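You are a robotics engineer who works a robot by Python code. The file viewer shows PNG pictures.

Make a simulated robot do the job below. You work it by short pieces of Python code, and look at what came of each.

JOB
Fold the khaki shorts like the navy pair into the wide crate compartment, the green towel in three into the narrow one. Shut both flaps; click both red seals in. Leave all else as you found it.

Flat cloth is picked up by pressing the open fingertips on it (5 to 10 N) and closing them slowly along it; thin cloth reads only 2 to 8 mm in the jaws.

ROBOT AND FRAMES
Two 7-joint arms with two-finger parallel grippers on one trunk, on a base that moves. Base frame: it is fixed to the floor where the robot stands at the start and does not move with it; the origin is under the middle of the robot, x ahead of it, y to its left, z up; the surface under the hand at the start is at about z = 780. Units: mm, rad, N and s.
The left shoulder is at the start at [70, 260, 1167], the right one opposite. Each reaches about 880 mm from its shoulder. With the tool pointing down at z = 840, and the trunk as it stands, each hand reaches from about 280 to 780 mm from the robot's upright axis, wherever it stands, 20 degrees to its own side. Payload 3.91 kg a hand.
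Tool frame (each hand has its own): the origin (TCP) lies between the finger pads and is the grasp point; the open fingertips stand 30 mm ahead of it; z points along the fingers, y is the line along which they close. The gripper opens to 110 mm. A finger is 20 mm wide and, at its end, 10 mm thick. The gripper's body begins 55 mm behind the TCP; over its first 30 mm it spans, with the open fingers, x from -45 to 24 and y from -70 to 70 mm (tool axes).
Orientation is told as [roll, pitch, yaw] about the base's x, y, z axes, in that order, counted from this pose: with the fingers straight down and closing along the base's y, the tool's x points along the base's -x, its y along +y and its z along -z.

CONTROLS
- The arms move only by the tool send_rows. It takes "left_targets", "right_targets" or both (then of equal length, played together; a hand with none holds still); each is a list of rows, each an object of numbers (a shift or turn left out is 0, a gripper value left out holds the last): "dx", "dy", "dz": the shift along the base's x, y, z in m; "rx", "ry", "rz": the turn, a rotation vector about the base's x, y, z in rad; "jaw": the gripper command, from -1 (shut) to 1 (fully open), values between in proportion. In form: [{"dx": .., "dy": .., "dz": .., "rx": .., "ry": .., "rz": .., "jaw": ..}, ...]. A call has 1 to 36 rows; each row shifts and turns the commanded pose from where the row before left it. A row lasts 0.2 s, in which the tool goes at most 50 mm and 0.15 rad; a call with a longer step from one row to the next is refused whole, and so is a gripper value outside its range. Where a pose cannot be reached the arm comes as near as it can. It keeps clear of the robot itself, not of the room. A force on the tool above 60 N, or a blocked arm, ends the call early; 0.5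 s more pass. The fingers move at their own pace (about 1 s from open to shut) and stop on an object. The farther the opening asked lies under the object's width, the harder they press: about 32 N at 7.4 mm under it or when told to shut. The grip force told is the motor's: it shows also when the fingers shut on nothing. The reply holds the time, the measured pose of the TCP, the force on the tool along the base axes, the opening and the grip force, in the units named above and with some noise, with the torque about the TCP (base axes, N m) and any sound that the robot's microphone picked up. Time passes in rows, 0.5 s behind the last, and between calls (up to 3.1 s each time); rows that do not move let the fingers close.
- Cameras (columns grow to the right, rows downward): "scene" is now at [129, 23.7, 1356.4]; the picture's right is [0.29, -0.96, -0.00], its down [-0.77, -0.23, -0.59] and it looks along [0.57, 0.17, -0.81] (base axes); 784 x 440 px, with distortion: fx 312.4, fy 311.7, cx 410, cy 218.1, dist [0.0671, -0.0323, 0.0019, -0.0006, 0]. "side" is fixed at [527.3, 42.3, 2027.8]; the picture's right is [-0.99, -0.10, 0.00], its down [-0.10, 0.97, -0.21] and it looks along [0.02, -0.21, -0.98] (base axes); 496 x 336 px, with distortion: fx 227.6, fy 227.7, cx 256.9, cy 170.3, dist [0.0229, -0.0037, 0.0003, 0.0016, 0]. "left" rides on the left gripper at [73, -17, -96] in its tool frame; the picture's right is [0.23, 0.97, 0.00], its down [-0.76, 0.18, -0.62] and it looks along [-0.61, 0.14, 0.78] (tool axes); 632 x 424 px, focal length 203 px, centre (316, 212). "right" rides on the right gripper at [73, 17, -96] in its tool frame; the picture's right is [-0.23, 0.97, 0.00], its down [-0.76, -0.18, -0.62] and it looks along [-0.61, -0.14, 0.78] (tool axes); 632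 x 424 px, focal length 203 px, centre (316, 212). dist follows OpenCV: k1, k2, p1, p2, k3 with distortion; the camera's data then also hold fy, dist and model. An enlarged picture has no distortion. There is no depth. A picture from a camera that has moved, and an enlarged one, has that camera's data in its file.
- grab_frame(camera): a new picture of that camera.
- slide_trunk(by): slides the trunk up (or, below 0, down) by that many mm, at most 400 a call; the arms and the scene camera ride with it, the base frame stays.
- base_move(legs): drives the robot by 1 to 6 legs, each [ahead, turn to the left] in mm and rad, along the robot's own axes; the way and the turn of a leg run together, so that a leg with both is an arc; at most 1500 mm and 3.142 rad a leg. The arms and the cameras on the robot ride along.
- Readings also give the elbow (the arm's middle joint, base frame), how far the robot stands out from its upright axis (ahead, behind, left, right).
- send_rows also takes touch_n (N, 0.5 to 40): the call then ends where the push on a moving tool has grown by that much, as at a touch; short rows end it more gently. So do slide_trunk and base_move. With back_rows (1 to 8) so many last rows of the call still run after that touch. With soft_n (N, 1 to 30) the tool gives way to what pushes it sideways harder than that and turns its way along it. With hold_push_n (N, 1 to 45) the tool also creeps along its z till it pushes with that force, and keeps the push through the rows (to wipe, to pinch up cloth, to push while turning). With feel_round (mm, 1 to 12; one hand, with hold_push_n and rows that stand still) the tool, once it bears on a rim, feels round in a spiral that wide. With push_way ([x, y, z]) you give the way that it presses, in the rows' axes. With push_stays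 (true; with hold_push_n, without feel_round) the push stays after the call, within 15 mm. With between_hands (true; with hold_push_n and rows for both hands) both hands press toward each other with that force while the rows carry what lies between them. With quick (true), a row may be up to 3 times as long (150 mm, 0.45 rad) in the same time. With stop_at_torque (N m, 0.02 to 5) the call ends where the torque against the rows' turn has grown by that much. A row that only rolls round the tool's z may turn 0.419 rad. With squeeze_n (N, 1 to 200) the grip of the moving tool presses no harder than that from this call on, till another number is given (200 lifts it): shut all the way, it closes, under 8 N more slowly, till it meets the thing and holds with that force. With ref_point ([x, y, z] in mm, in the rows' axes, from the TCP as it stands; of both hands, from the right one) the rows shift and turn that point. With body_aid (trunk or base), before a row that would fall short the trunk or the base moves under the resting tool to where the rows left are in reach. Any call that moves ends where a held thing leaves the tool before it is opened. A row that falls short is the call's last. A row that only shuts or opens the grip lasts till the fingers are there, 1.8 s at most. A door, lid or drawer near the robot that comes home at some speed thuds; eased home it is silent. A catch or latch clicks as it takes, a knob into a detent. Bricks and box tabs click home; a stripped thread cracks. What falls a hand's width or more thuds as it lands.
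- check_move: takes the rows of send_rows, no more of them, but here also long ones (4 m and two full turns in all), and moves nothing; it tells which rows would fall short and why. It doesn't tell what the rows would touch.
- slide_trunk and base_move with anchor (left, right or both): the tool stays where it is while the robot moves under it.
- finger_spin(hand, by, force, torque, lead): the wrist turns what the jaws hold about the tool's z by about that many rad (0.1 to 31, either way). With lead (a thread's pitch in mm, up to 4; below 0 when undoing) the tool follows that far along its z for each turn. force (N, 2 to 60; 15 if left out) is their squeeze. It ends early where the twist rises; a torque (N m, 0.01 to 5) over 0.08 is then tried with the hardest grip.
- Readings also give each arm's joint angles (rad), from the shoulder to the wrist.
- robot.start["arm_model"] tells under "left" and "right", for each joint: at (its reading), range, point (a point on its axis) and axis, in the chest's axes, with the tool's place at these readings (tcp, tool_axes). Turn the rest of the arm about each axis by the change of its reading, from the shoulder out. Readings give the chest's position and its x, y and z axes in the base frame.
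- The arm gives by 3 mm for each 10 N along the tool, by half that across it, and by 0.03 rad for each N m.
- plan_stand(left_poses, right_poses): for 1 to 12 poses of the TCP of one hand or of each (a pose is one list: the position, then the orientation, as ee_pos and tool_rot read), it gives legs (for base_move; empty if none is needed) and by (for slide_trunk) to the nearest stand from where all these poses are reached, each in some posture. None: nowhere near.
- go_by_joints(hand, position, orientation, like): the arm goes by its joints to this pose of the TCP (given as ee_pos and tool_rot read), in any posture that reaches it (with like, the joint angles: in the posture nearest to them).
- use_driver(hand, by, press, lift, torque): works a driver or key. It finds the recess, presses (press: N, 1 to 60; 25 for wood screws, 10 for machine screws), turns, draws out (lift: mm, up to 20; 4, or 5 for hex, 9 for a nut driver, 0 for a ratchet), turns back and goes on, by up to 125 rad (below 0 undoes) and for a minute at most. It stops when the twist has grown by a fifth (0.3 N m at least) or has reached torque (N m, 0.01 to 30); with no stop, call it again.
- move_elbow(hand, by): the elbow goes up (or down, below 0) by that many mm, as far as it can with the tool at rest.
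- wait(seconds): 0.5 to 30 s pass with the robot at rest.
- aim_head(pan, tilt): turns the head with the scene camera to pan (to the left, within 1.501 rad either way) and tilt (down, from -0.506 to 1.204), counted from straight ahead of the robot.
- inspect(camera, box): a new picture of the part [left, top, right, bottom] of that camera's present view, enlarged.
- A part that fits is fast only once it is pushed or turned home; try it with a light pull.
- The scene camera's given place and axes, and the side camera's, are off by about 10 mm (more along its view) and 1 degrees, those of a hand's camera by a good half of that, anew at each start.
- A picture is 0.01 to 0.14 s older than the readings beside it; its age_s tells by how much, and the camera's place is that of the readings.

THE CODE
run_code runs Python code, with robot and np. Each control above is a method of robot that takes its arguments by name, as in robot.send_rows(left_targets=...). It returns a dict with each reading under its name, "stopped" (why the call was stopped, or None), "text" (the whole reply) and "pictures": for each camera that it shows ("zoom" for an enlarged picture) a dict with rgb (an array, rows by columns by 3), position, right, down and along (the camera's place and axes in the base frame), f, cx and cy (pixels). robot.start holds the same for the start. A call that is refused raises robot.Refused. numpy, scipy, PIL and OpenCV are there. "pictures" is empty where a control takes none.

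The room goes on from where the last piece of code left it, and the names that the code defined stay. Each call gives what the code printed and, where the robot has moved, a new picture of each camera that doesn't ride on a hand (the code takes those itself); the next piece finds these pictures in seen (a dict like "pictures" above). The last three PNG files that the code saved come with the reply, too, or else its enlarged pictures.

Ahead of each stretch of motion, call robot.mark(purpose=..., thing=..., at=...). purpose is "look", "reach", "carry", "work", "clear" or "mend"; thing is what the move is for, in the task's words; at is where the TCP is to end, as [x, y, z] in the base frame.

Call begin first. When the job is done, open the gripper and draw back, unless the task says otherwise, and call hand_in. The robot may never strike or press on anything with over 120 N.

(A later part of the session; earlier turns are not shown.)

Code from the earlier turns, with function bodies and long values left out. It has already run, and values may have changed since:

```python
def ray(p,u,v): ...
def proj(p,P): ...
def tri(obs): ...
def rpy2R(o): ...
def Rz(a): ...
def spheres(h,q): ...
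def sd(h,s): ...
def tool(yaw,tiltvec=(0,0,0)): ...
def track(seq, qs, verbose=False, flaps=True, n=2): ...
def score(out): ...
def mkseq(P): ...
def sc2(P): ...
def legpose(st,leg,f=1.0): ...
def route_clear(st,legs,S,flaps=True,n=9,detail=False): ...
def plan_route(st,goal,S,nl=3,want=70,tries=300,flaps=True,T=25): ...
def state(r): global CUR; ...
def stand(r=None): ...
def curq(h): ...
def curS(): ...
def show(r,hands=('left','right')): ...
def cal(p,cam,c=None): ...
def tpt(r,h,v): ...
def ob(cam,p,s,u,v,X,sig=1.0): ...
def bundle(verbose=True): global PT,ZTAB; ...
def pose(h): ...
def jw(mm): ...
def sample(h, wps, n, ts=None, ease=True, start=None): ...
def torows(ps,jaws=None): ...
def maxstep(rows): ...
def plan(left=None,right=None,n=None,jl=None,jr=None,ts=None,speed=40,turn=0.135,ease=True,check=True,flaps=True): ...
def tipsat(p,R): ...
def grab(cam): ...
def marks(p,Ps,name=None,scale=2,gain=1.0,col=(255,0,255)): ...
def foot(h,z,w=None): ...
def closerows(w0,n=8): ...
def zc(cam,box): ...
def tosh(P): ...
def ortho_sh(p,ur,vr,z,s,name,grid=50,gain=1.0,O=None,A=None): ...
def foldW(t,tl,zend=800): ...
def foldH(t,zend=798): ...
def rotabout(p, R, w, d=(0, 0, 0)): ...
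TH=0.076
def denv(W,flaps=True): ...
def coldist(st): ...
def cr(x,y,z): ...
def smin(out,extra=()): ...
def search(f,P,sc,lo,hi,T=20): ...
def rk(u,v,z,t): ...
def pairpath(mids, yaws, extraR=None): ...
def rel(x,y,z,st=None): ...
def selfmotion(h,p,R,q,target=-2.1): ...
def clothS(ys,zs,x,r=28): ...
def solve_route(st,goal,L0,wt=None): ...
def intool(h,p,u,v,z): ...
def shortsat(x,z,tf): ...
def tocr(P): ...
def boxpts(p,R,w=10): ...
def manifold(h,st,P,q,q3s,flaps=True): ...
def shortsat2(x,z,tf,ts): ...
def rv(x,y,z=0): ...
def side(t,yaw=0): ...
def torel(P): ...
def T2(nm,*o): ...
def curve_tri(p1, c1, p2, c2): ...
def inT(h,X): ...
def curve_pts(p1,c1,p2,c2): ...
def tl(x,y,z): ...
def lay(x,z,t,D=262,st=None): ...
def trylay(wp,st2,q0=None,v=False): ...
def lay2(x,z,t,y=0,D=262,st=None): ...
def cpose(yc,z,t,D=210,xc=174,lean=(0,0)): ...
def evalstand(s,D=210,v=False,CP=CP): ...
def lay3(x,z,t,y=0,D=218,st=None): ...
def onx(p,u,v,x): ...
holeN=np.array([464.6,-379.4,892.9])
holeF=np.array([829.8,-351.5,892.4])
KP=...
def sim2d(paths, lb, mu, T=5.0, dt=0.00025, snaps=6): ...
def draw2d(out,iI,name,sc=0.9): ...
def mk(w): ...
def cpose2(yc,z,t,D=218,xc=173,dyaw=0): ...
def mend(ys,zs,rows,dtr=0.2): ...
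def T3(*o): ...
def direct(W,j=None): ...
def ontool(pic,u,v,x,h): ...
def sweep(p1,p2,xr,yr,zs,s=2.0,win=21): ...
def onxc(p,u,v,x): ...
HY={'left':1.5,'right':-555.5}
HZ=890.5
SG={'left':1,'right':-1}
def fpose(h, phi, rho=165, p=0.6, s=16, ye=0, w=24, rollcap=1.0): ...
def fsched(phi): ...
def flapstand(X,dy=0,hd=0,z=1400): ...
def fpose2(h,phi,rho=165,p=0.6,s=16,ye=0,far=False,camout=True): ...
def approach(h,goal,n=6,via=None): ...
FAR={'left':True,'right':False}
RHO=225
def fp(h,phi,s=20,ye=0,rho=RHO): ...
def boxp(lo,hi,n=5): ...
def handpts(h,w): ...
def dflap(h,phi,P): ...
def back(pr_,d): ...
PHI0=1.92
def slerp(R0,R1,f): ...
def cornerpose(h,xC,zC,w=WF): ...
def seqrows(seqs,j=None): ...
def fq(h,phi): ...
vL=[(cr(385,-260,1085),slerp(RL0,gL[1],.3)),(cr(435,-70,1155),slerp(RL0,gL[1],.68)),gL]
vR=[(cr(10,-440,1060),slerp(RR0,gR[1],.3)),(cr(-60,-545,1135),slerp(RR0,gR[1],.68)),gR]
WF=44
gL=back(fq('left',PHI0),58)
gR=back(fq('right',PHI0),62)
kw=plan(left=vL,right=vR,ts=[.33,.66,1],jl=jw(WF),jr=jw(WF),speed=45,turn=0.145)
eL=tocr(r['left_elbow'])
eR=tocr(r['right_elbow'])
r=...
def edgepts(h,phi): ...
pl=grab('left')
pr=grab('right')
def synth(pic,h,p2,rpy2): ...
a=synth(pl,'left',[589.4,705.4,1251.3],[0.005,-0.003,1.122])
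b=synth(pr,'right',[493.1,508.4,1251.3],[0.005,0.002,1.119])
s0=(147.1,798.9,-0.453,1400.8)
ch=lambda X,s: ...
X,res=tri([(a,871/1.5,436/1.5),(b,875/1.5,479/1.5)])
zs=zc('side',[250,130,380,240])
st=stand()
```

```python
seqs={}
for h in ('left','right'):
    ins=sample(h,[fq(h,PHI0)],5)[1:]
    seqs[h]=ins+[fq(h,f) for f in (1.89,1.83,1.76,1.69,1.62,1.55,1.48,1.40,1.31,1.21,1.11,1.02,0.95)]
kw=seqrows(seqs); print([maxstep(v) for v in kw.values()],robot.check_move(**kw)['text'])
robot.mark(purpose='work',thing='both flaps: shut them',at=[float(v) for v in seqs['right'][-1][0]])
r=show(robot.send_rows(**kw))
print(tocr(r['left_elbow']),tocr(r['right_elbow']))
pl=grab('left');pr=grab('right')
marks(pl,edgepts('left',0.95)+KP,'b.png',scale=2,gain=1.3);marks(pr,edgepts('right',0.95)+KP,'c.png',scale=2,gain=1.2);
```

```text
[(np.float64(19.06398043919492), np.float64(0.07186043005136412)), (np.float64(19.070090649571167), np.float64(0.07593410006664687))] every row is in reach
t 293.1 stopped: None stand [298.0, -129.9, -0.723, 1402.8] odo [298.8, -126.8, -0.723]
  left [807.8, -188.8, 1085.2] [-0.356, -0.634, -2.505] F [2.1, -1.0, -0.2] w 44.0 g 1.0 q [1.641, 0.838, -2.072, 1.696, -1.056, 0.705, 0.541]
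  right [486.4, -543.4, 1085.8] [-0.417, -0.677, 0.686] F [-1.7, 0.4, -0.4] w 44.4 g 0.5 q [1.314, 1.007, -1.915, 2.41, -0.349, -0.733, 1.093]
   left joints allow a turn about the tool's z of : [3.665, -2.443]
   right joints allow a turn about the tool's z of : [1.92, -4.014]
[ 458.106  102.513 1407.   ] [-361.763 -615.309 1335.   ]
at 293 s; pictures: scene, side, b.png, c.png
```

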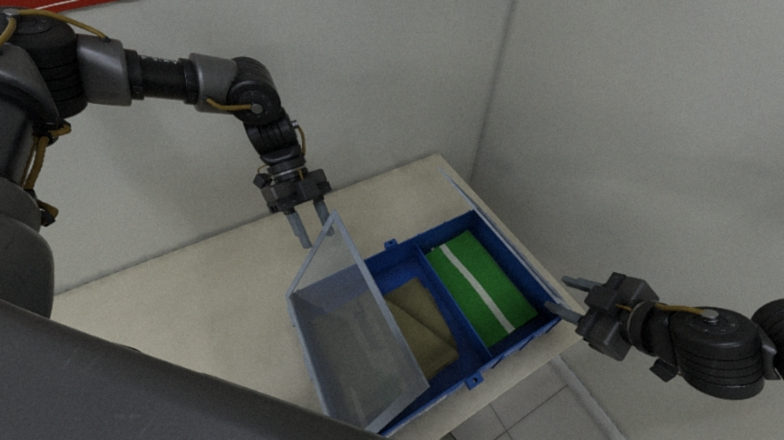

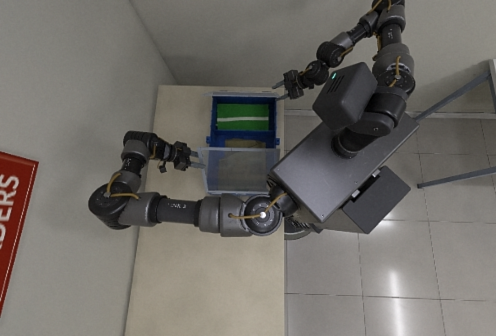

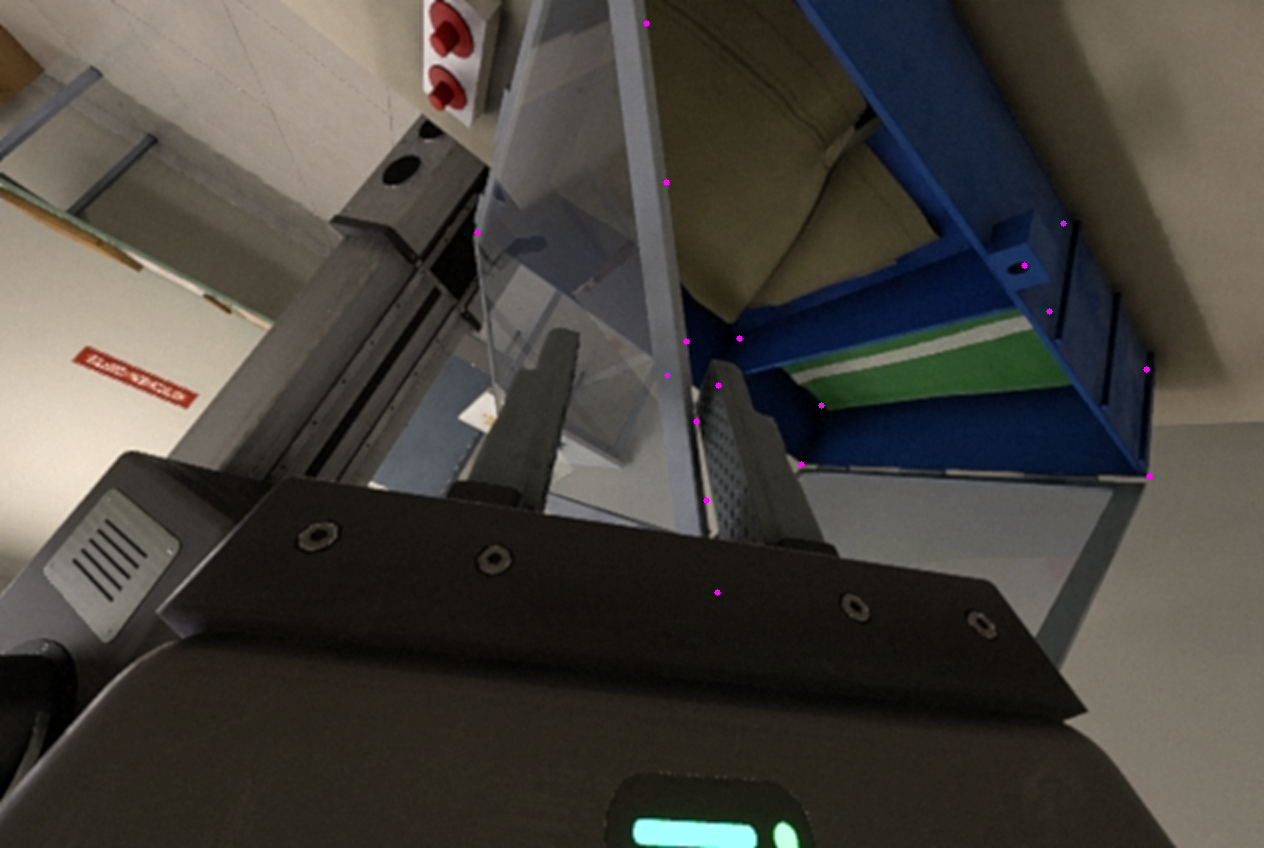

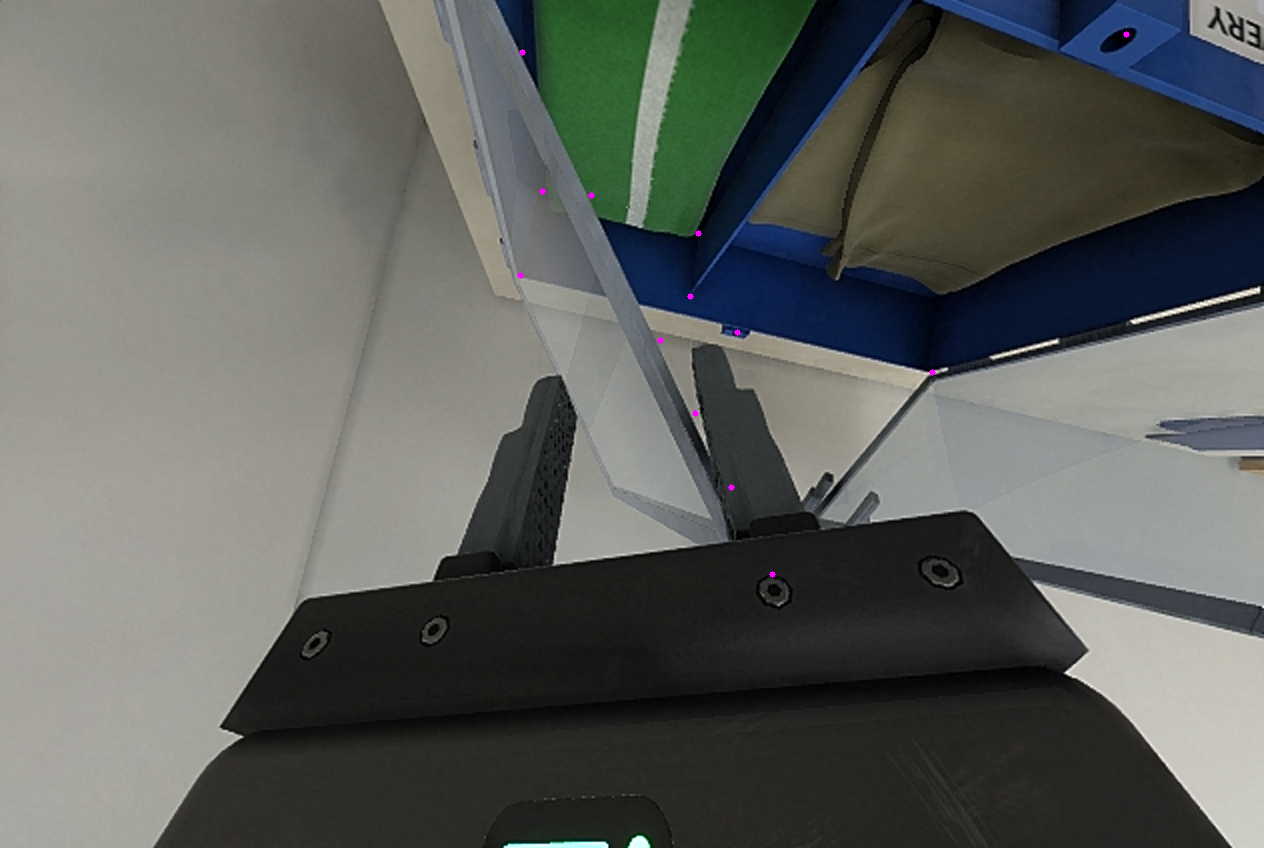

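```python
seqs={h:[fq(h,f) for f in (0.90,0.82,0.72,0.62,0.52,0.42,0.33,0.26,0.2,0.16,0.135)] for h in ('left','right')}
kw=seqrows(seqs); print([maxstep(v) for v in kw.values()],robot.check_move(**kw)['text'])
robot.mark(purpose='work',thing='both flaps: shut them',at=[float(v) for v in seqs['right'][-1][0]])
r=show(robot.send_rows(**kw))
for h in ('left','right'):
    p,R=pose(h); up=R[:,1]*np.sign(R[2,1]); print(h,tocr(p+30*R[:,2]-up*WF/2))
pl=grab('left');pr=grab('right')
rimN=[cr(0,y,888.5) for y in np.arange(-480,-290,20)];rimF=[cr(347,y,888.5) for y in np.arange(-260,-80,20)]
marks(pl,rimF+KP,'b.png',scale=2,gain=1.3);marks(pr,rimN+KP,'c.png',scale=2,gain=1.2);
```

```text
[(np.float64(22.608014102004955), np.float64(0.12006015537204755)), (np.float64(22.60354269773017), np.float64(0.11789452087461655))] every row is in reach
t 295.7 stopped: None stand [298.3, -129.8, -0.723, 1400.9] odo [298.8, -126.8, -0.723]
  left [807.3, -293.2, 939.0] [-0.703, -0.131, -1.655] F [1.2, 1.4, -2.4] w 44.0 g 1.1 q [1.283, 0.422, -1.984, 1.03, -1.077, 0.74, 1.227]
  right [486.1, -436.4, 940.2] [-0.761, -0.129, 1.503] F [-1.2, 0.0, -1.5] w 44.8 g 0.7 q [0.616, 0.756, -1.78, 2.187, 0.3, -0.897, -0.609]
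   left joints allow a turn about the tool's z of : [4.712, -1.92]
   right joints allow a turn about the tool's z of : [3.665, -2.443]
left [ 335.409 -221.918  902.208]
right [  13.004 -331.932  903.61 ]
at 296 s; pictures: scene, side, b.png, c.png
```

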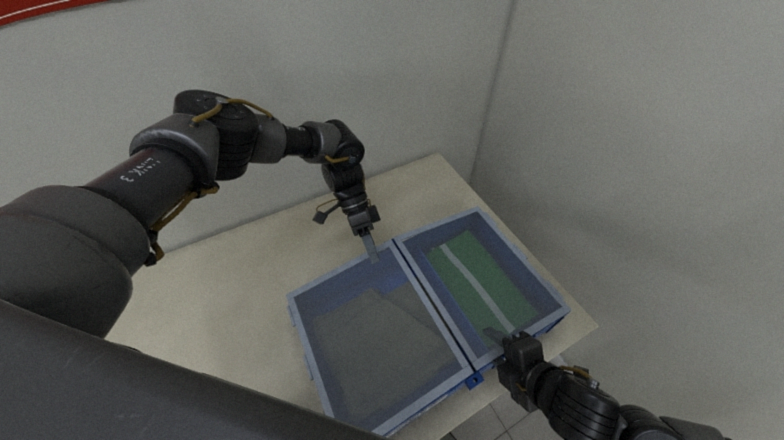

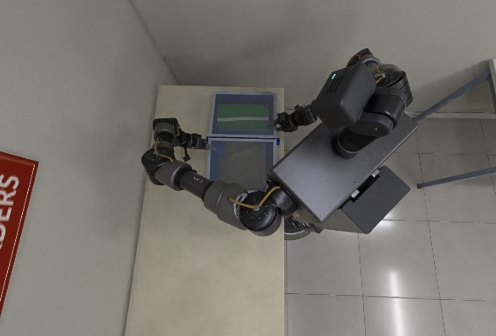

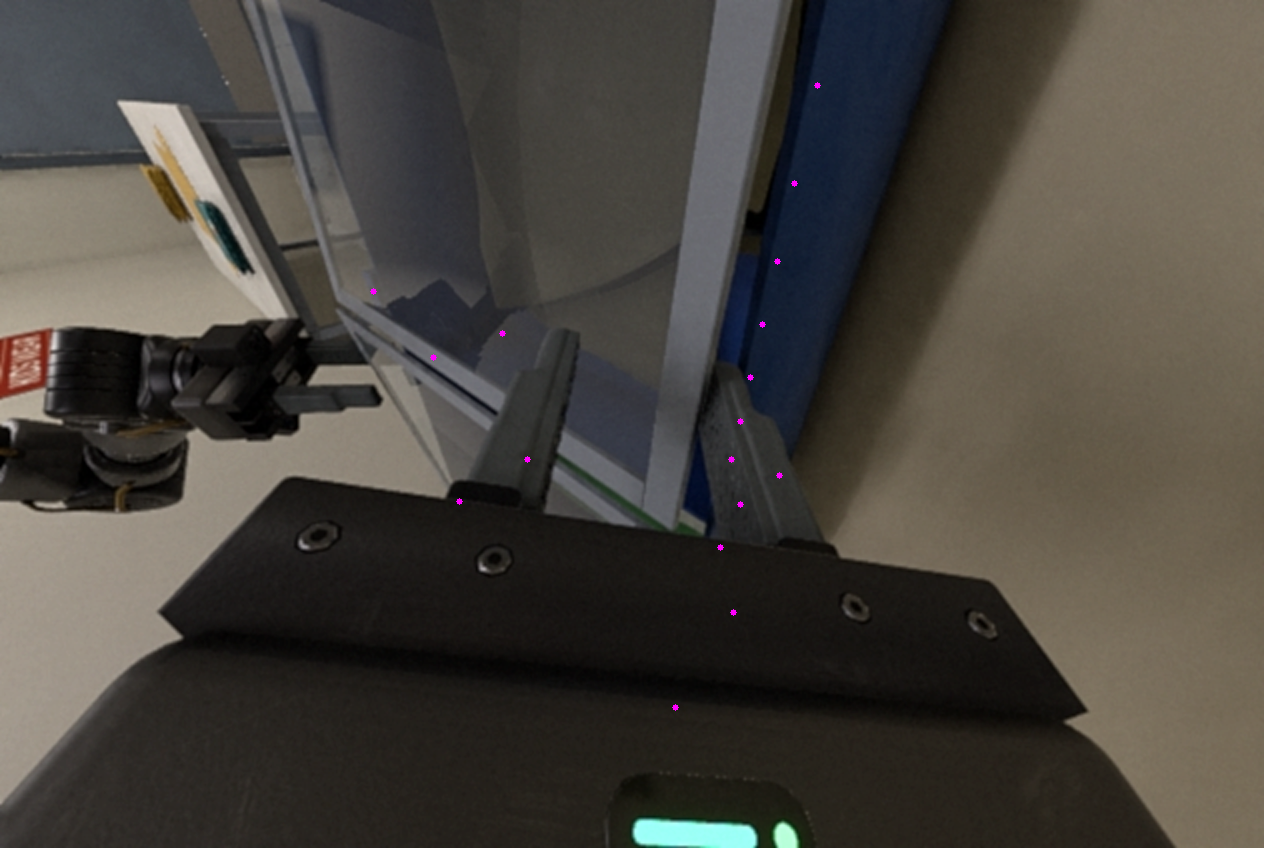

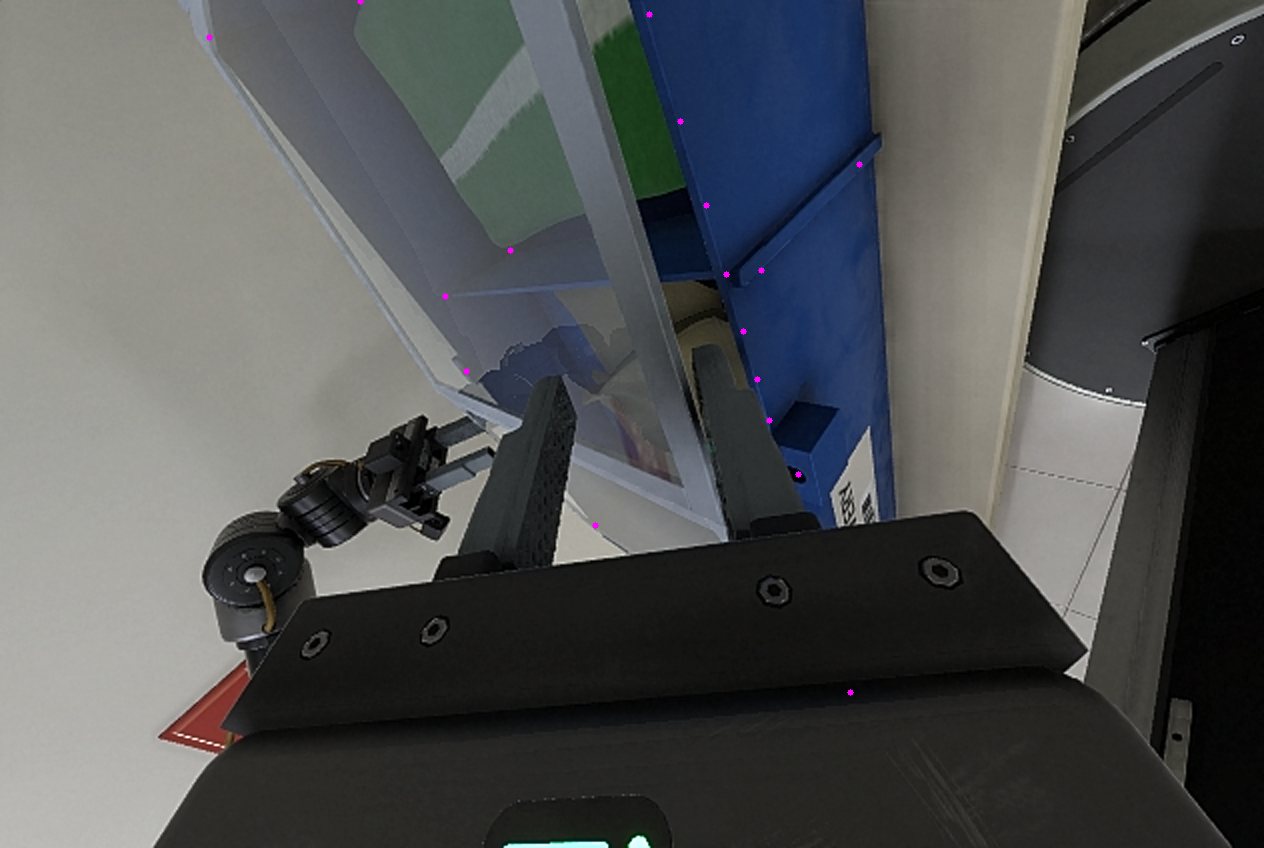

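```python
sealN=np.array([493.2,-13.9,829.3]);sealF=np.array([553.1,-10.1,829.0])
def down(P,z,yaw): return tipsat((P[0],P[1],z),tool(yaw))
st=stand(); qc={h:curq(h) for h in ('left','right')}
def sealtest(s,yaws,v=False):
    y1,y2,y3=yaws
    way=[down(cr(330,-150,0),1010,y1),down(sealF,900,y1),down(sealF,811,y1),down(sealF,960,y1),down(holeF,960,y2),down(holeF,898,y2),down(sealN,900,y1),down(sealN,811,y1),down(sealN,960,y1),down(holeN,960,y3),down(holeN,898,y3)]
    seq=[];prev=way[0];idx=[]
    for w in way:
        seq+=[(s,{'left':x}) for x in sample('left',[w],3,ease=False,start=prev)[1:]]; prev=w; idx.append(len(seq)-1)
    out,_=track(seq,{'left':qc['left']},flaps=False,n=2)
    if v:
        for i in idx: r_=out[i]['left']; print('  e%.0f j%d %.2f self%.0f %s%.0f'%(r_['e'],r_['j'],r_['jm'],r_['self'],r_['what'],r_['env']),np.round(r_['q'],1))
    o=[r['left'] for r in out[3:]]
    return 'e%.0f jm%.2f self%.0f col%.0f'%(max(r['e'] for r in o),min(r['jm'] for r in o),min(r['self'] for r in o),coldist(s))
Y0=TH-np.pi/2
for leg in ([0,0],[-100,0],[-100,-0.2],[-160,-0.2],[-160,-0.3],[-200,-0.25]):
    s_=legpose(st,leg); print(leg,np.round(s_,2),sealtest(s_,(Y0,Y0,Y0)),'|',sealtest(s_,(Y0-1.2,Y0-1.2,Y0-1.2)),'|',sealtest(s_,(Y0-1.57,Y0-1.57,Y0-1.57)))
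sealtest(legpose(st,[-160,-0.25]),(Y0,Y0,Y0),v=True)
```

```text
[0, 0] [ 298.3  -129.8    -0.72 1400.9 ] e102 jm0.04 self11 col44 | e99 jm0.04 self-14 col44 | e99 jm0.04 self-14 col44
[-100, 0] [ 223.32  -63.64   -0.72 1400.9 ] e57 jm0.04 self18 col114 | e61 jm0.04 self18 col114 | e61 jm0.04 self18 col114
[-100, -0.2] [ 230.41  -56.6    -0.92 1400.9 ] e81 jm0.04 self36 col81 | e79 jm0.04 self21 col81 | e79 jm0.04 self21 col81
[-160, -0.2] [ 189.68  -12.69   -0.92 1400.9 ] e52 jm0.04 self37 col118 | e52 jm0.04 self37 col118 | e52 jm0.04 self37 col118
[-160, -0.3] [ 195.88   -7.66   -1.02 1400.9 ] e71 jm0.04 self46 col99 | e70 jm0.04 self46 col99 | e70 jm0.04 self46 col99
[-200, -0.25] [ 166.35   19.8    -0.97 1400.9 ] e38 jm0.04 self41 col133 | e37 jm0.04 self40 col133 | e37 jm0.04 self40 col133
  e0 j3 0.38 self110 crate123 [ 1.7  0.8 -2.2  1.7 -1.   0.   1.9]
  e0 j4 0.10 self101 crate71 [ 1.1  0.8 -2.2  2.4 -1.1 -0.9  2.5]
  e0 j4 0.41 self115 crate43 [ 0.6  0.9 -1.7  2.1 -0.9 -0.9  1.9]
  e38 j3 0.04 self106 crate79 [ 1.4  0.7 -2.5  2.5 -0.8 -0.8  2.5]
  e0 j5 0.41 self81 crate72 [ 1.5  0.4 -2.1  0.9 -1.1  0.3  1.7]
  e0 j5 0.46 self72 crate11 [ 1.3  0.3 -2.1  0.7 -1.   0.3  1.5]
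  e8 j3 0.04 self55 crate71 [ 1.2  0.4 -2.5  2.5 -1.  -1.   3. ]
  e0 j4 0.37 self97 crate44 [ 0.7  0.7 -1.9  2.1 -1.  -1.   2.3]
  e65 j4 0.04 self68 crate60 [ 1.   0.6 -2.   2.5 -1.4 -0.8  3. ]
  e0 j7 0.34 self45 crate73 [ 1.5 -0.  -2.1  1.6 -1.1 -0.1  2.7]
  e0 j2 0.37 self41 crate12 [ 1.4 -0.  -2.1  1.4 -1.1 -0.1  2.5]
at 296 s; pictures: none, as the robot has not moved
```

```python
def sealway(y1,y2,y3):
    cN=tocr(sealN);cF=tocr(sealF)
    return [down(cr(330,-100,0),990,y1),down(cr(170,40,0),935,y1),down(sealF,865,y1),down(sealF,811,y1),down(sealF,850,y1),down(cr(150,50,0),925,y1),down(cr(200,-20,0),950,y1),down(holeF,945,y2),down(holeF,898,y2),down(holeF,945,y2),
      down(cr(110,10,0),935,y1),down(sealN,865,y1),down(sealN,811,y1),down(sealN,850,y1),down(cr(-30,70,0),880,y1),down(cr(-50,-60,0),920,y1),down(holeN,945,y3),down(holeN,898,y3)]
def sealtest(s,yaws,v=False):
    way=sealway(*yaws); seq=[];prev=way[0];idx=[]
    for w in way:
        seq+=[(s,{'left':x}) for x in sample('left',[w],2,ease=False,start=prev)[1:]]; prev=w; idx.append(len(seq)-1)
    out,_=track(seq,{'left':qc['left']},flaps=False,n=2)
    if v:
        for i,w in zip(idx,way): r_=out[i]['left']; print('  ',np.round(tocr(w[0])),'e%.0f j%d %.2f self%.0f %s%.0f'%(r_['e'],r_['j'],r_['jm'],r_['self'],r_['what'],r_['env']),np.round(r_['q'],1))
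    o=[r['left'] for r in out[2:]]
    return 'e%.0f jm%.2f self%.0f col%.0f'%(max(r['e'] for r in o),min(r['jm'] for r in o),min(r['self'] for r in o),coldist(s))
for z in (1400,1428):
  for leg in ([0,0],[-60,-0.1],[-100,-0.2],[-160,-0.25],[-200,-0.35],[-200,-0.5]):
    s_=legpose(st[:3]+(z,),leg); print(z,leg,np.round(s_,2),' | '.join(sealtest(s_,(Y0+d,)*3) for d in (0,0.8,1.57,np.pi)))
```

```text
1400 [0, 0] [ 298.3  -129.8    -0.72 1400.  ] e90 jm0.04 self11 col44 | e84 jm0.04 self-56 col44 | e139 jm0.04 self-56 col44 | e58 jm0.04 self-23 col44
1400 [-60, -0.1] [ 255.37  -87.92   -0.82 1400.  ] e77 jm0.04 self25 col71 | e77 jm0.04 self-35 col71 | e130 jm0.04 self-35 col71 | e36 jm0.04 self-27 col71
1400 [-100, -0.2] [ 230.41  -56.6    -0.92 1400.  ] e65 jm0.04 self36 col81 | e72 jm0.04 self-24 col81 | e125 jm0.04 self-24 col81 | e23 jm0.04 self-1 col81
1400 [-160, -0.25] [ 192.74  -10.12   -0.97 1400.  ] e46 jm0.04 self42 col109 | e126 jm0.04 self38 col109 | e131 jm0.04 self-37 col109 | e0 jm0.04 self21 col109
1400 [-200, -0.35] [ 174.3    25.82   -1.07 1400.  ] e40 jm0.04 self50 col113 | e123 jm0.04 self48 col113 | e132 jm0.04 self-37 col113 | e0 jm0.09 self39 col113
1400 [-200, -0.5] [ 186.9    33.8    -1.22 1400.  ] e52 jm0.04 self54 col84 | e128 jm0.04 self61 col84 | e125 jm0.04 self-34 col84 | e0 jm0.05 self21 col84
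1428 [0, 0] [ 298.3  -129.8    -0.72 1428.  ] e71 jm0.04 self9 col44 | e67 jm0.04 self-30 col44 | e118 jm0.04 self-30 col44 | e43 jm0.04 self-19 col44
1428 [-60, -0.1] [ 255.37  -87.92   -0.82 1428.  ] e56 jm0.04 self23 col71 | e60 jm0.04 self-31 col71 | e110 jm0.04 self-31 col71 | e23 jm0.04 self-11 col71
1428 [-100, -0.2] [ 230.41  -56.6    -0.92 1428.  ] e49 jm0.04 self34 col81 | e56 jm0.04 self-24 col81 | e106 jm0.04 self-24 col81 | e11 jm0.04 self17 col81
1428 [-160, -0.25] [ 192.74  -10.12   -0.97 1428.  ] e28 jm0.04 self39 col109 | e105 jm0.04 self35 col109 | e111 jm0.04 self-36 col109 | e0 jm0.12 self39 col109
1428 [-200, -0.35] [ 174.3    25.82   -1.07 1428.  ] e21 jm0.04 self48 col113 | e102 jm0.04 self46 col113 | e102 jm0.04 self-0 col113 | e0 jm0.16 self48 col113
1428 [-200, -0.5] [ 186.9    33.8    -1.22 1428.  ] e36 jm0.04 self62 col84 | e107 jm0.04 self58 col84 | e105 jm0.04 self-46 col84 | e0 jm0.12 self48 col84
at 296 s; pictures: none, as the robot has not moved
```

```python
for z in (1400,1428):
  for leg in ([-100,-0.2],[-160,-0.25],[-200,-0.25],[-200,-0.35],[-240,-0.35]):
    s_=legpose(st[:3]+(z,),leg); print(z,leg,np.round(s_,2),' | '.join(sealtest(s_,(Y0+d,)*3) for d in (-0.8,-1.57,-2.3)))
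sealtest(legpose(st,[-200,-0.33]),(Y0-1.57,)*3,v=True)
```

```text
1400 [-100, -0.2] [ 230.41  -56.6    -0.92 1400.  ] e23 jm0.04 self0 col81 | e23 jm0.04 self-1 col81 | e23 jm0.04 self-1 col81
1400 [-160, -0.25] [ 192.74  -10.12   -0.97 1400.  ] e0 jm0.04 self21 col109 | e0 jm0.04 self21 col109 | e0 jm0.04 self21 col109
1400 [-200, -0.25] [ 166.35   19.8    -0.97 1400.  ] e9 jm0.04 self41 col133 | e9 jm0.04 self41 col133 | e9 jm0.04 self41 col133
1400 [-200, -0.35] [ 174.3    25.82   -1.07 1400.  ] e0 jm0.10 self39 col113 | e0 jm0.11 self39 col113 | e0 jm0.08 self39 col113
1400 [-240, -0.35] [ 149.5    56.94   -1.07 1400.  ] e27 jm0.04 self49 col135 | e27 jm0.04 self49 col135 | e27 jm0.04 self49 col135
1428 [-100, -0.2] [ 230.41  -56.6    -0.92 1428.  ] e11 jm0.04 self18 col81 | e11 jm0.04 self17 col81 | e11 jm0.04 self17 col81
1428 [-160, -0.25] [ 192.74  -10.12   -0.97 1428.  ] e0 jm0.12 self39 col109 | e0 jm0.12 self39 col109 | e0 jm0.12 self39 col109
1428 [-200, -0.25] [ 166.35   19.8    -0.97 1428.  ] e23 jm0.04 self38 col133 | e23 jm0.04 self38 col133 | e23 jm0.04 self38 col133
1428 [-200, -0.35] [ 174.3    25.82   -1.07 1428.  ] e0 jm0.16 self48 col113 | e0 jm0.16 self48 col113 | e0 jm0.16 self48 col113
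1428 [-240, -0.35] [ 149.5    56.94   -1.07 1428.  ] e307 jm0.04 self-9 col135 | e307 jm0.04 self-9 col135 | e309 jm0.04 self-21 col135
   [ 330. -100. 1020.] e0 j5 0.40 self122 crate103 [ 1.6  0.9 -2.1  1.7 -1.1 -0.   0.3]
   [170.  40. 965.] e0 j4 0.20 self125 crate58 [ 1.3  1.  -2.1  2.3 -1.  -0.6  0.7]
   [107.  84. 895.] e0 j4 0.25 self118 crate56 [ 0.9  0.9 -1.9  2.3 -1.  -0.9  0.7]
   [107.  84. 841.] e0 j4 0.44 self118 crate15 [ 0.6  0.9 -1.6  2.1 -0.9 -0.9  0.4]
   [107.  84. 880.] e0 j4 0.30 self118 crate43 [ 0.8  1.  -1.8  2.2 -1.  -0.9  0.6]
   [150.  50. 955.] e0 j4 0.17 self122 crate56 [ 1.3  1.  -2.1  2.3 -1.1 -0.7  0.8]
   [200. -20. 980.] e0 j4 0.34 self122 crate64 [ 1.5  1.  -2.1  2.2 -1.  -0.4  0.7]
   [ 357. -277.  975.] e0 j5 0.40 self78 crate58 [ 1.4  0.4 -2.1  0.6 -1.1  0.4 -0. ]
   [ 357. -277.  928.] e0 j3 0.28 self67 crate11 [ 1.3  0.3 -2.3  0.4 -0.9  0.6 -0. ]
   [ 357. -277.  975.] e0 j5 0.39 self78 crate58 [ 1.4  0.4 -2.1  0.6 -1.1  0.4 -0.1]
   [110.  10. 965.] e0 j4 0.16 self106 crate48 [ 1.4  0.7 -2.2  2.4 -1.1 -0.6  1.1]
   [ 47.  85. 895.] e0 j4 0.20 self88 crate57 [ 1.   0.6 -2.2  2.3 -1.1 -1.   1.2]
   [ 47.  85. 841.] e0 j4 0.39 self101 crate15 [ 0.7  0.8 -1.9  2.1 -1.  -1.   0.7]
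   [ 47.  85. 880.] e0 j4 0.25 self95 crate43 [ 1.   0.7 -2.2  2.3 -1.  -1.   1. ]
   [-30.  70. 910.] e0 j3 0.13 self42 crate59 [ 1.1  0.1 -2.4  2.4 -1.3 -0.9  1.9]
   [-50. -60. 950.] e0 j5 0.30 self53 crate53 [ 1.3  0.1 -2.2  2.2 -1.2 -0.5  1.6]
   [  -9. -277.  975.] e0 j5 0.39 self52 crate58 [ 1.5  0.1 -2.1  1.5 -1.1 -0.   1. ]
   [  -9. -277.  928.] e0 j5 0.40 self49 crate12 [ 1.4  0.  -2.   1.4 -1.1 -0.1  0.9]
at 296 s; pictures: none, as the robot has not moved
```

```python
def sealq(s,y):
    way=sealway(y,y,y); way[14]=down(cr(50,50,0),905,y); way[15]=down(cr(30,-50,0),945,y); seq=[];prev=way[0];idx=[]
    for w in way:
        seq+=[(s,{'left':x}) for x in sample('left',[w],2,ease=False,start=prev)[1:]]; prev=w; idx.append(len(seq)-1)
    out,_=track(seq,{'left':qc['left']},flaps=False,n=2); o=[r['left'] for r in out[2:]]
    return 'e%.0f jm%.2f self%.0f col%.0f q4far %.2f'%(max(r['e'] for r in o),min(r['jm'] for r in o),min(r['self'] for r in o),coldist(s),out[idx[8]]['left']['q'][3])
for leg in ([-160,-0.3],[-180,-0.3],[-160,-0.4],[-180,-0.4],[-200,-0.4],[-180,-0.5],[-200,-0.5],[-220,-0.5],[-200,-0.6],[-230,-0.6]):
    s_=legpose(st,leg); print(leg,np.round(s_,2),sealq(s_,Y0-1.57))
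```

```text
[-160, -0.3] [ 195.88   -7.66   -1.02 1400.9 ] e0 jm0.05 self46 col99 q4far 0.81
[-180, -0.3] [ 183.08    7.61   -1.02 1400.9 ] e0 jm0.09 self46 col111 q4far 0.57
[-160, -0.4] [ 202.39   -3.06   -1.12 1400.9 ] e5 jm0.04 self49 col82 q4far 1.02
[-180, -0.4] [ 190.4    12.78   -1.12 1400.9 ] e0 jm0.04 self55 col92 q4far 0.85
[-200, -0.4] [ 178.41   28.62   -1.12 1400.9 ] e0 jm0.08 self55 col103 q4far 0.63
[-180, -0.5] [ 198.04   17.44   -1.22 1400.9 ] e7 jm0.04 self56 col74 q4far 1.04
[-200, -0.5] [ 186.9    33.8    -1.22 1400.9 ] e0 jm0.04 self64 col84 q4far 0.91
[-220, -0.5] [ 175.76   50.16   -1.22 1400.9 ] e0 jm0.07 self64 col94 q4far 0.72
[-200, -0.6] [ 195.69   38.38   -1.32 1400.9 ] e8 jm0.04 self64 col66 q4far 1.08
[-230, -0.6] [ 180.3    63.61   -1.32 1400.9 ] e0 jm0.05 self73 col79 q4far 0.85
at 296 s; pictures: none, as the robot has not moved
```

```python
CS=[(11,900.5),(8,899),(5.5,897.5),(3.5,895.5),(1.8,893.3),(0,891.5),(-2,890.5),(-6,890.5),(-14,893)]
YS=Y0-1.57; LEG=[-190,-0.37]
s1=legpose(stand(),LEG); s0=stand()
def before(P): return rel(*(Rz(s1[2]).T@(np.array(P)-np.array([s1[0],s1[1],0])))[:2],P[2],s0)
hovL=down(before(cr(200,10,0)),950,YS-LEG[1]); print(tocr(hovL[0]))
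seqs={}
for h in ('left','right'):
    a=[cornerpose(h,x,z,WF) for x,z in CS]
    if h=='left':
        m1=cornerpose(h,-42,915,WF); m2=(cr(410,-150,1000),slerp(m1[1],hovL[1],0.35))
        b=sample(h,[m1,m2,hovL],18,[.2,.55,1],start=a[-1])[1:]
    else:
        m1=cornerpose(h,-42,908,WF); m2=cornerpose(h,-70,950,WF)
        b=sample(h,[m1,m2],9,[.45,1],start=a[-1])[1:]; b+= [b[-1]]*9
    seqs[h]=a+b
kw=seqrows(seqs); 
for row in kw['left_targets'][16:]: row['jaw']=jw(36)
print([maxstep(v) for v in kw.values()],robot.check_move(**kw)['text'])
HP=np.vstack(list(handpts('left',WF).values()))[::3]
print([round(min(dflap('left',0,HP@R.T+p),dflap('right',0,HP@R.T+p))) for p,R in seqs['left']])
out,qs=track([(s0,{h:seqs[h][i] for h in seqs}) for i in range(len(seqs['left']))],qc,flaps=False,n=1)
for i in range(8,len(out),3): print(' | '.join('%s e%.0f j%d %.2f self%.0f %s%.0f q%s'%(h[0],out[i][h]['e'],out[i][h]['j'],out[i][h]['jm'],out[i][h]['self'],out[i][h]['what'],out[i][h]['env'],np.round(out[i][h]['q'],1)) for h in qs))
S=np.vstack([spheres(h,qs[h]) for h in qs]); print([(round(a),b) for a,b,c in route_clear(s0,[LEG],S,flaps=False,detail=True)])
```

```text
[320.905  28.267 980.   ]
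[(np.float64(28.496110162408854), np.float64(0.20660695744254565)), (np.float64(12.18416550529889), np.float64(0.1928824582547915))] every row is in reach
[1, 0, 1, 0, 0, 0, 2, 6, 14, 19, 27, 35, 43, 51, 60, 72, 84, 93, 95, 92, 88, 82, 74, 68, 63, 60, 57]
l e0 j5 0.42 self74 crate16 q[ 1.3  0.3 -2.1  0.8 -1.   0.9  1.4] | r e0 j4 0.32 self101 crate17 q[ 0.7  0.7 -2.1  2.2  0.6 -0.9 -0.9]
l e0 j3 0.37 self72 crate34 q[ 1.3  0.3 -2.2  0.8 -1.   1.   1.3] | r e0 j4 0.27 self97 crate33 q[ 0.7  0.8 -2.1  2.2  0.6 -0.8 -1. ]
l e0 j3 0.35 self77 crate62 q[ 1.4  0.4 -2.2  0.9 -1.1  0.9  1.3] | r e0 j4 0.17 self77 crate65 q[ 0.6  0.9 -2.   2.3  0.6 -0.8 -1.1]
l e0 j3 0.39 self94 crate96 q[ 1.5  0.5 -2.2  1.3 -1.1  0.6  1.1] | r e0 j4 0.07 self63 crate94 q[ 0.4  1.  -1.7  2.4  0.5 -0.9 -1.1]
l e0 j5 0.40 self109 crate92 q[ 1.6  0.8 -2.1  1.7 -1.1  0.3  1. ] | r e0 j4 0.07 self63 crate94 q[ 0.2  1.  -1.5  2.4  0.3 -0.9 -1.1]
l e0 j5 0.40 self122 crate74 q[ 1.5  0.9 -2.1  2.1 -1.1 -0.2  0.8] | r e0 j4 0.08 self63 crate94 q[ 0.1  0.9 -1.2  2.4  0.1 -0.9 -1. ]
l e0 j4 0.22 self129 crate67 q[ 1.4  1.1 -2.1  2.3 -1.1 -0.5  0.7] | r e0 j4 0.08 self63 crate94 q[-0.   0.9 -1.   2.4  0.  -0.9 -1. ]
[(65, 'crate'), (64, 'crate'), (64, 'crate'), (63, 'crate'), (63, 'crate'), (63, 'crate'), (63, 'crate'), (63, 'crate')]
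at 296 s; pictures: scene, side
```

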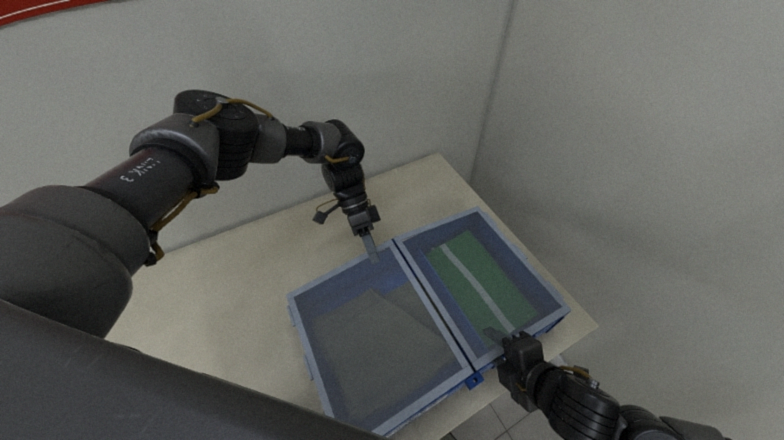

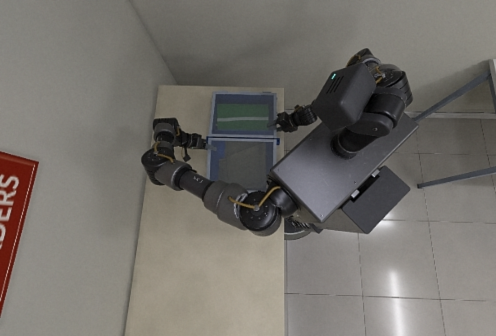

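```python
def cornerpose2(h,xC,zC,R,dy=0):
    up=R[:,1]*np.sign(R[2,1]); C=cr(347-xC if FAR[h] else xC,HY[h]-SG[h]*RHO+dy,zC)
    return C+up*WF/2-30*R[:,2],R
seqs={}
for h in ('left','right'):
    Ra=pose(h)[1];Rb=fq(h,0.0)[1]
    a=[cornerpose2(h,x,z,slerp(Ra,Rb,min((i+1)/3,1))) for i,(x,z) in enumerate([(11.5,901.5)]+CS)]
    if h=='left':
        m1=cornerpose(h,-42,915,WF); m2=(cr(410,-150,1000),slerp(m1[1],hovL[1],0.35))
        b=sample(h,[m1,m2,hovL],20,[.2,.55,1],start=a[-1])[1:]
    else:
        m1=cornerpose2(h,-40,900,Rb,-8); m2=cornerpose2(h,-65,915,Rb,-60)
        b=sample(h,[m1,m2],9,[.45,1],start=a[-1])[1:]; b+= [b[-1]]*11
    seqs[h]=a+b
kw=seqrows(seqs)
for row in kw['left_targets'][17:]: row['jaw']=jw(36)
ms=[maxstep(v) for v in kw.values()]; ck=robot.check_move(**kw)['text']; print(ms,ck)
if ck.startswith('every') and max(m[1] for m in ms)<0.15:
    robot.mark(purpose='work',thing='both flaps: ease them home',at=[float(v) for v in seqs['right'][9][0]])
    r=show(robot.send_rows(**{k:v[:10] for k,v in kw.items()})); print(r['text'][-400:])
    if r['stopped'] is None:
        robot.mark(purpose='clear',thing='both flaps',at=[float(v) for v in hovL[0]])
        r=show(robot.send_rows(**{k:v[10:] for k,v in kw.items()}))
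    marks(zc('scene',[270,190,600,440]),[],'a.png',scale=2,gain=1.2); marks(zc('side',[195,82,295,200]),[],'b.png',scale=3,gain=1.3);
```

```text
[(np.float64(25.524554329708828), np.float64(0.12775378832708706)), (np.float64(14.894109483575468), np.float64(0.06429415275159749))] every row is in reach
t 298.1 stopped: None stand [297.6, -129.8, -0.723, 1400.8] odo [298.7, -126.8, -0.723]
  left [832.9, -296.6, 931.3] [-0.709, -0.003, -1.497] F [-0.2, 0.3, -0.4] w 43.7 g 0.1 q [1.272, 0.337, -2.059, 0.801, -1.124, 0.867, 1.293]
  right [458.4, -432.7, 930.2] [-0.766, -0.003, 1.649] F [-0.6, 0.3, 0.5] w 44.4 g 0.0 q [0.552, 0.798, -1.801, 2.197, 0.389, -0.846, -0.897]
   left joints allow a turn about the tool's z of : [4.887, -1.92]
   right joints allow a turn about the tool's z of : [3.84, -2.094]
   heard : thud
ut the tool's z of: [4.887, -1.92]
right joints allow a turn about the tool's z of: [3.84, -2.094]
trunk travel left (down, up): [-911.0, 29.0]
robot x, y, heading: [298.7, -126.8, -0.723]
stands out: [660.0, 280.0, 440.0, 580.0]
chest position: [297.6, -129.8, 1400.8]
chest axes: [[0.7498, -0.6616, 0.0], [0.6616, 0.7498, 0.0002], [-0.0002, -0.0001, 1.0]]
head pan, tilt: [0.293, 0.939]
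heard: thud
t 302.6 stopped: None stand [298.1, -129.6, -0.723, 1401.0] odo [298.8, -126.8, -0.723]
  left [770.6, -49.0, 980.2] [0.004, 0.002, -2.691] F [-0.3, 0.7, -0.3] w 35.5 g 0.2 q [1.438, 1.077, -2.164, 2.293, -1.037, -0.501, 0.7]
  right [412.7, -496.5, 952.5] [-0.766, -0.003, 1.649] F [-0.5, 0.5, 0.5] w 44.4 g 0.1 q [0.646, 1.035, -1.829, 2.258, 0.271, -0.681, -0.78]
   left joints allow a turn about the tool's z of : [3.665, -2.269]
   right joints allow a turn about the tool's z of : [3.665, -2.094]
at 303 s; pictures: scene, side, a.png, b.png
```

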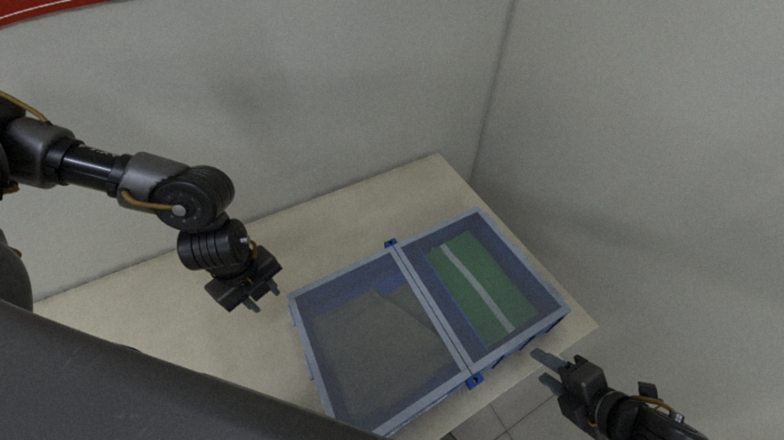

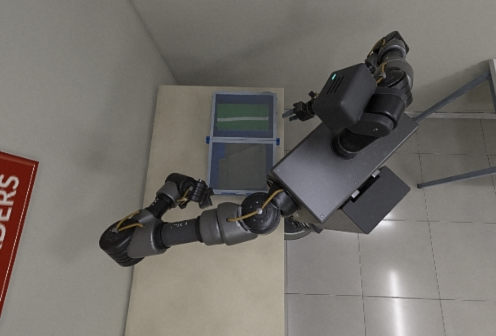

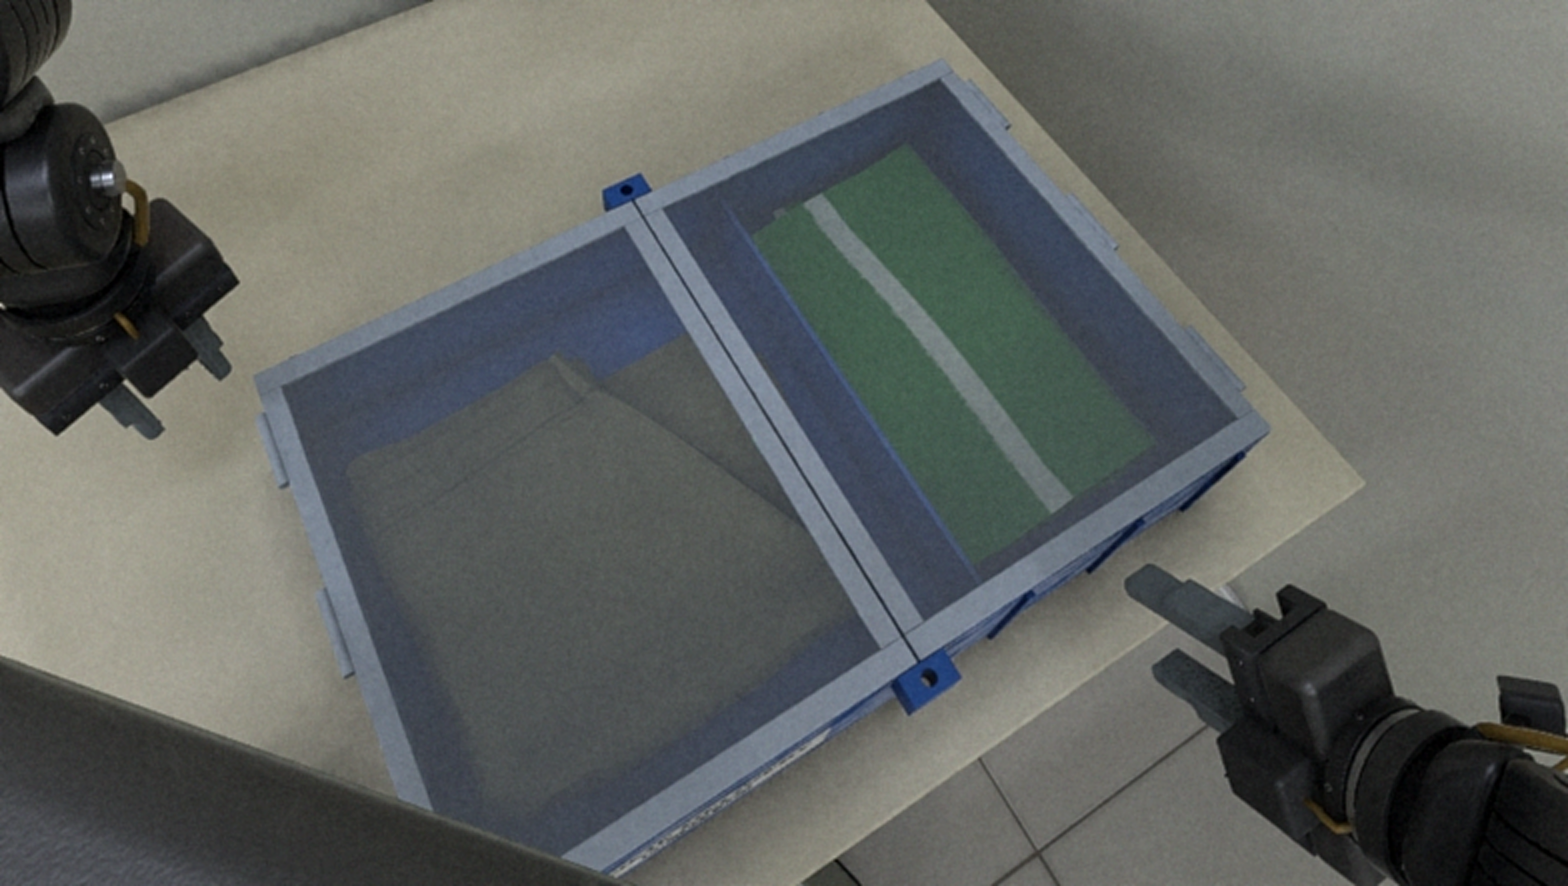

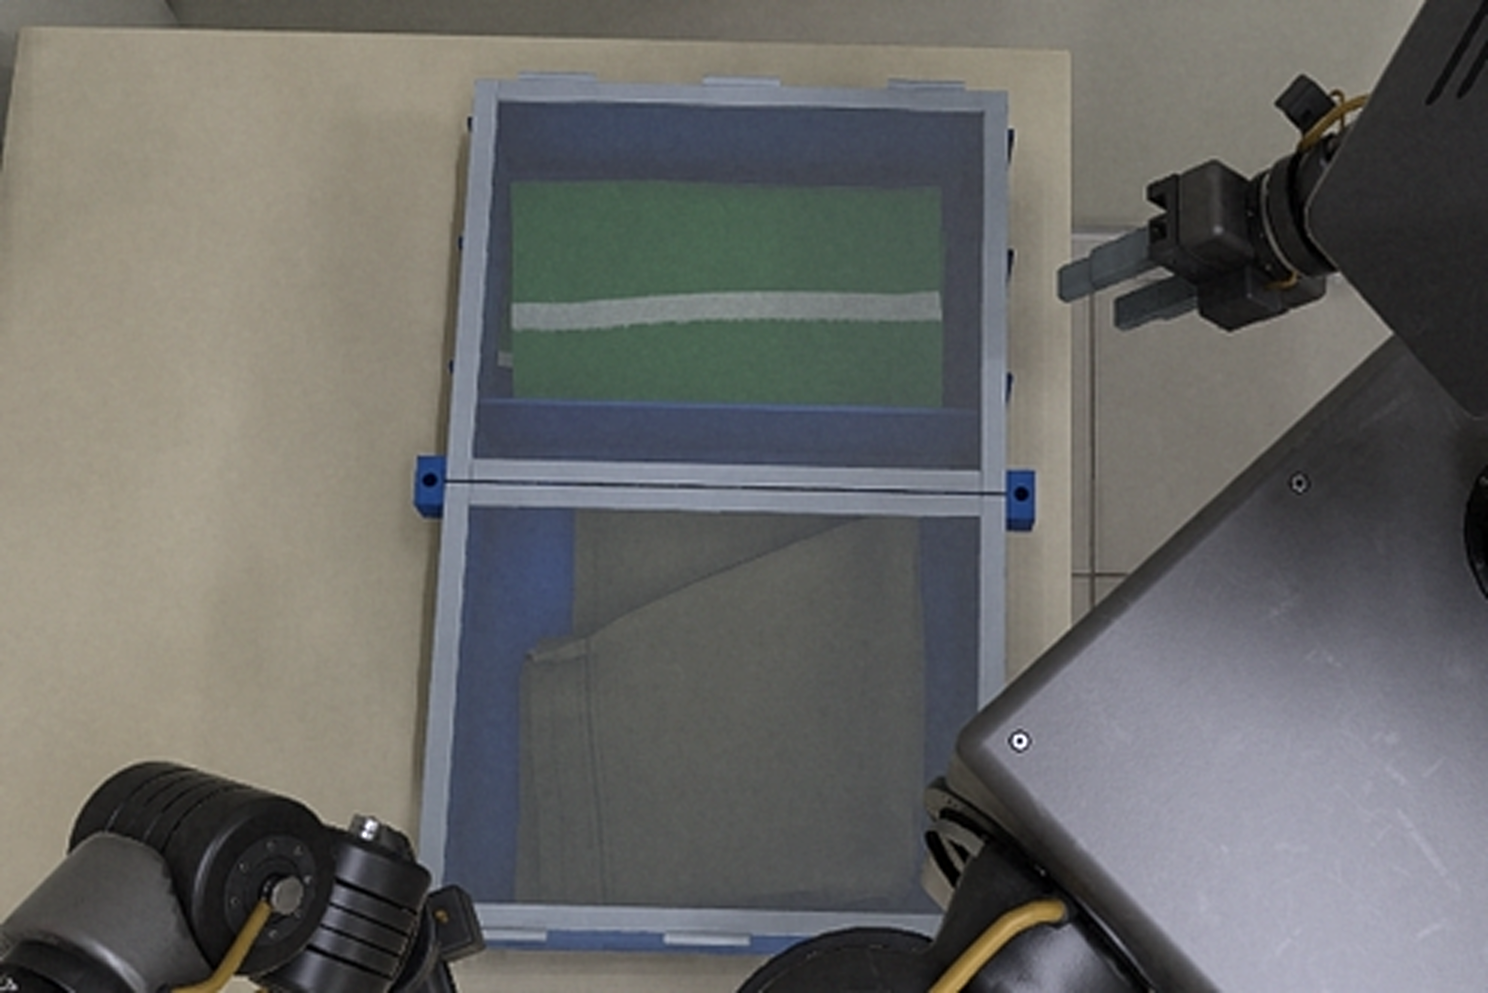

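```python
robot.mark(purpose='reach',thing='first red seal',at=[float(v) for v in cr(200,10,980)])
r=show(robot.base_move(legs=[LEG]))
print(tocr(pose('left')[0]),tocr(pose('right')[0]))
pl=grab('left'); ps=grab('scene')
marks(pl,[sealN,sealF,holeN,holeF]+KP[:4],'a.png',scale=2,gain=1.3); marks(ps,[sealN,sealF,holeN,holeF]+KP[:4],'b.png',scale=2)
print(proj(pl,[sealN,sealF]))
```

```text
t 304.8 stopped: None stand [184.0, 20.0, -1.101, 1401.0] odo [178.7, 23.2, -1.098]
  left [653.0, -79.5, 980.7] [0.002, 0.0, -3.068] F [-0.1, 0.3, -0.5] w 35.5 g 0.0 q [1.44, 1.077, -2.162, 2.293, -1.038, -0.497, 0.7]
  right [154.3, -362.8, 952.4] [-0.764, -0.004, 1.272] F [-0.7, 0.6, 0.7] w 44.4 g 0.0 q [0.644, 1.037, -1.829, 2.26, 0.272, -0.681, -0.782]
[201.131   7.25  980.7  ] [-317.639 -237.368  952.4  ]
[[248.806 219.655]
 [250.088 187.747]]
at 305 s; pictures: scene, side, a.png, b.png
```

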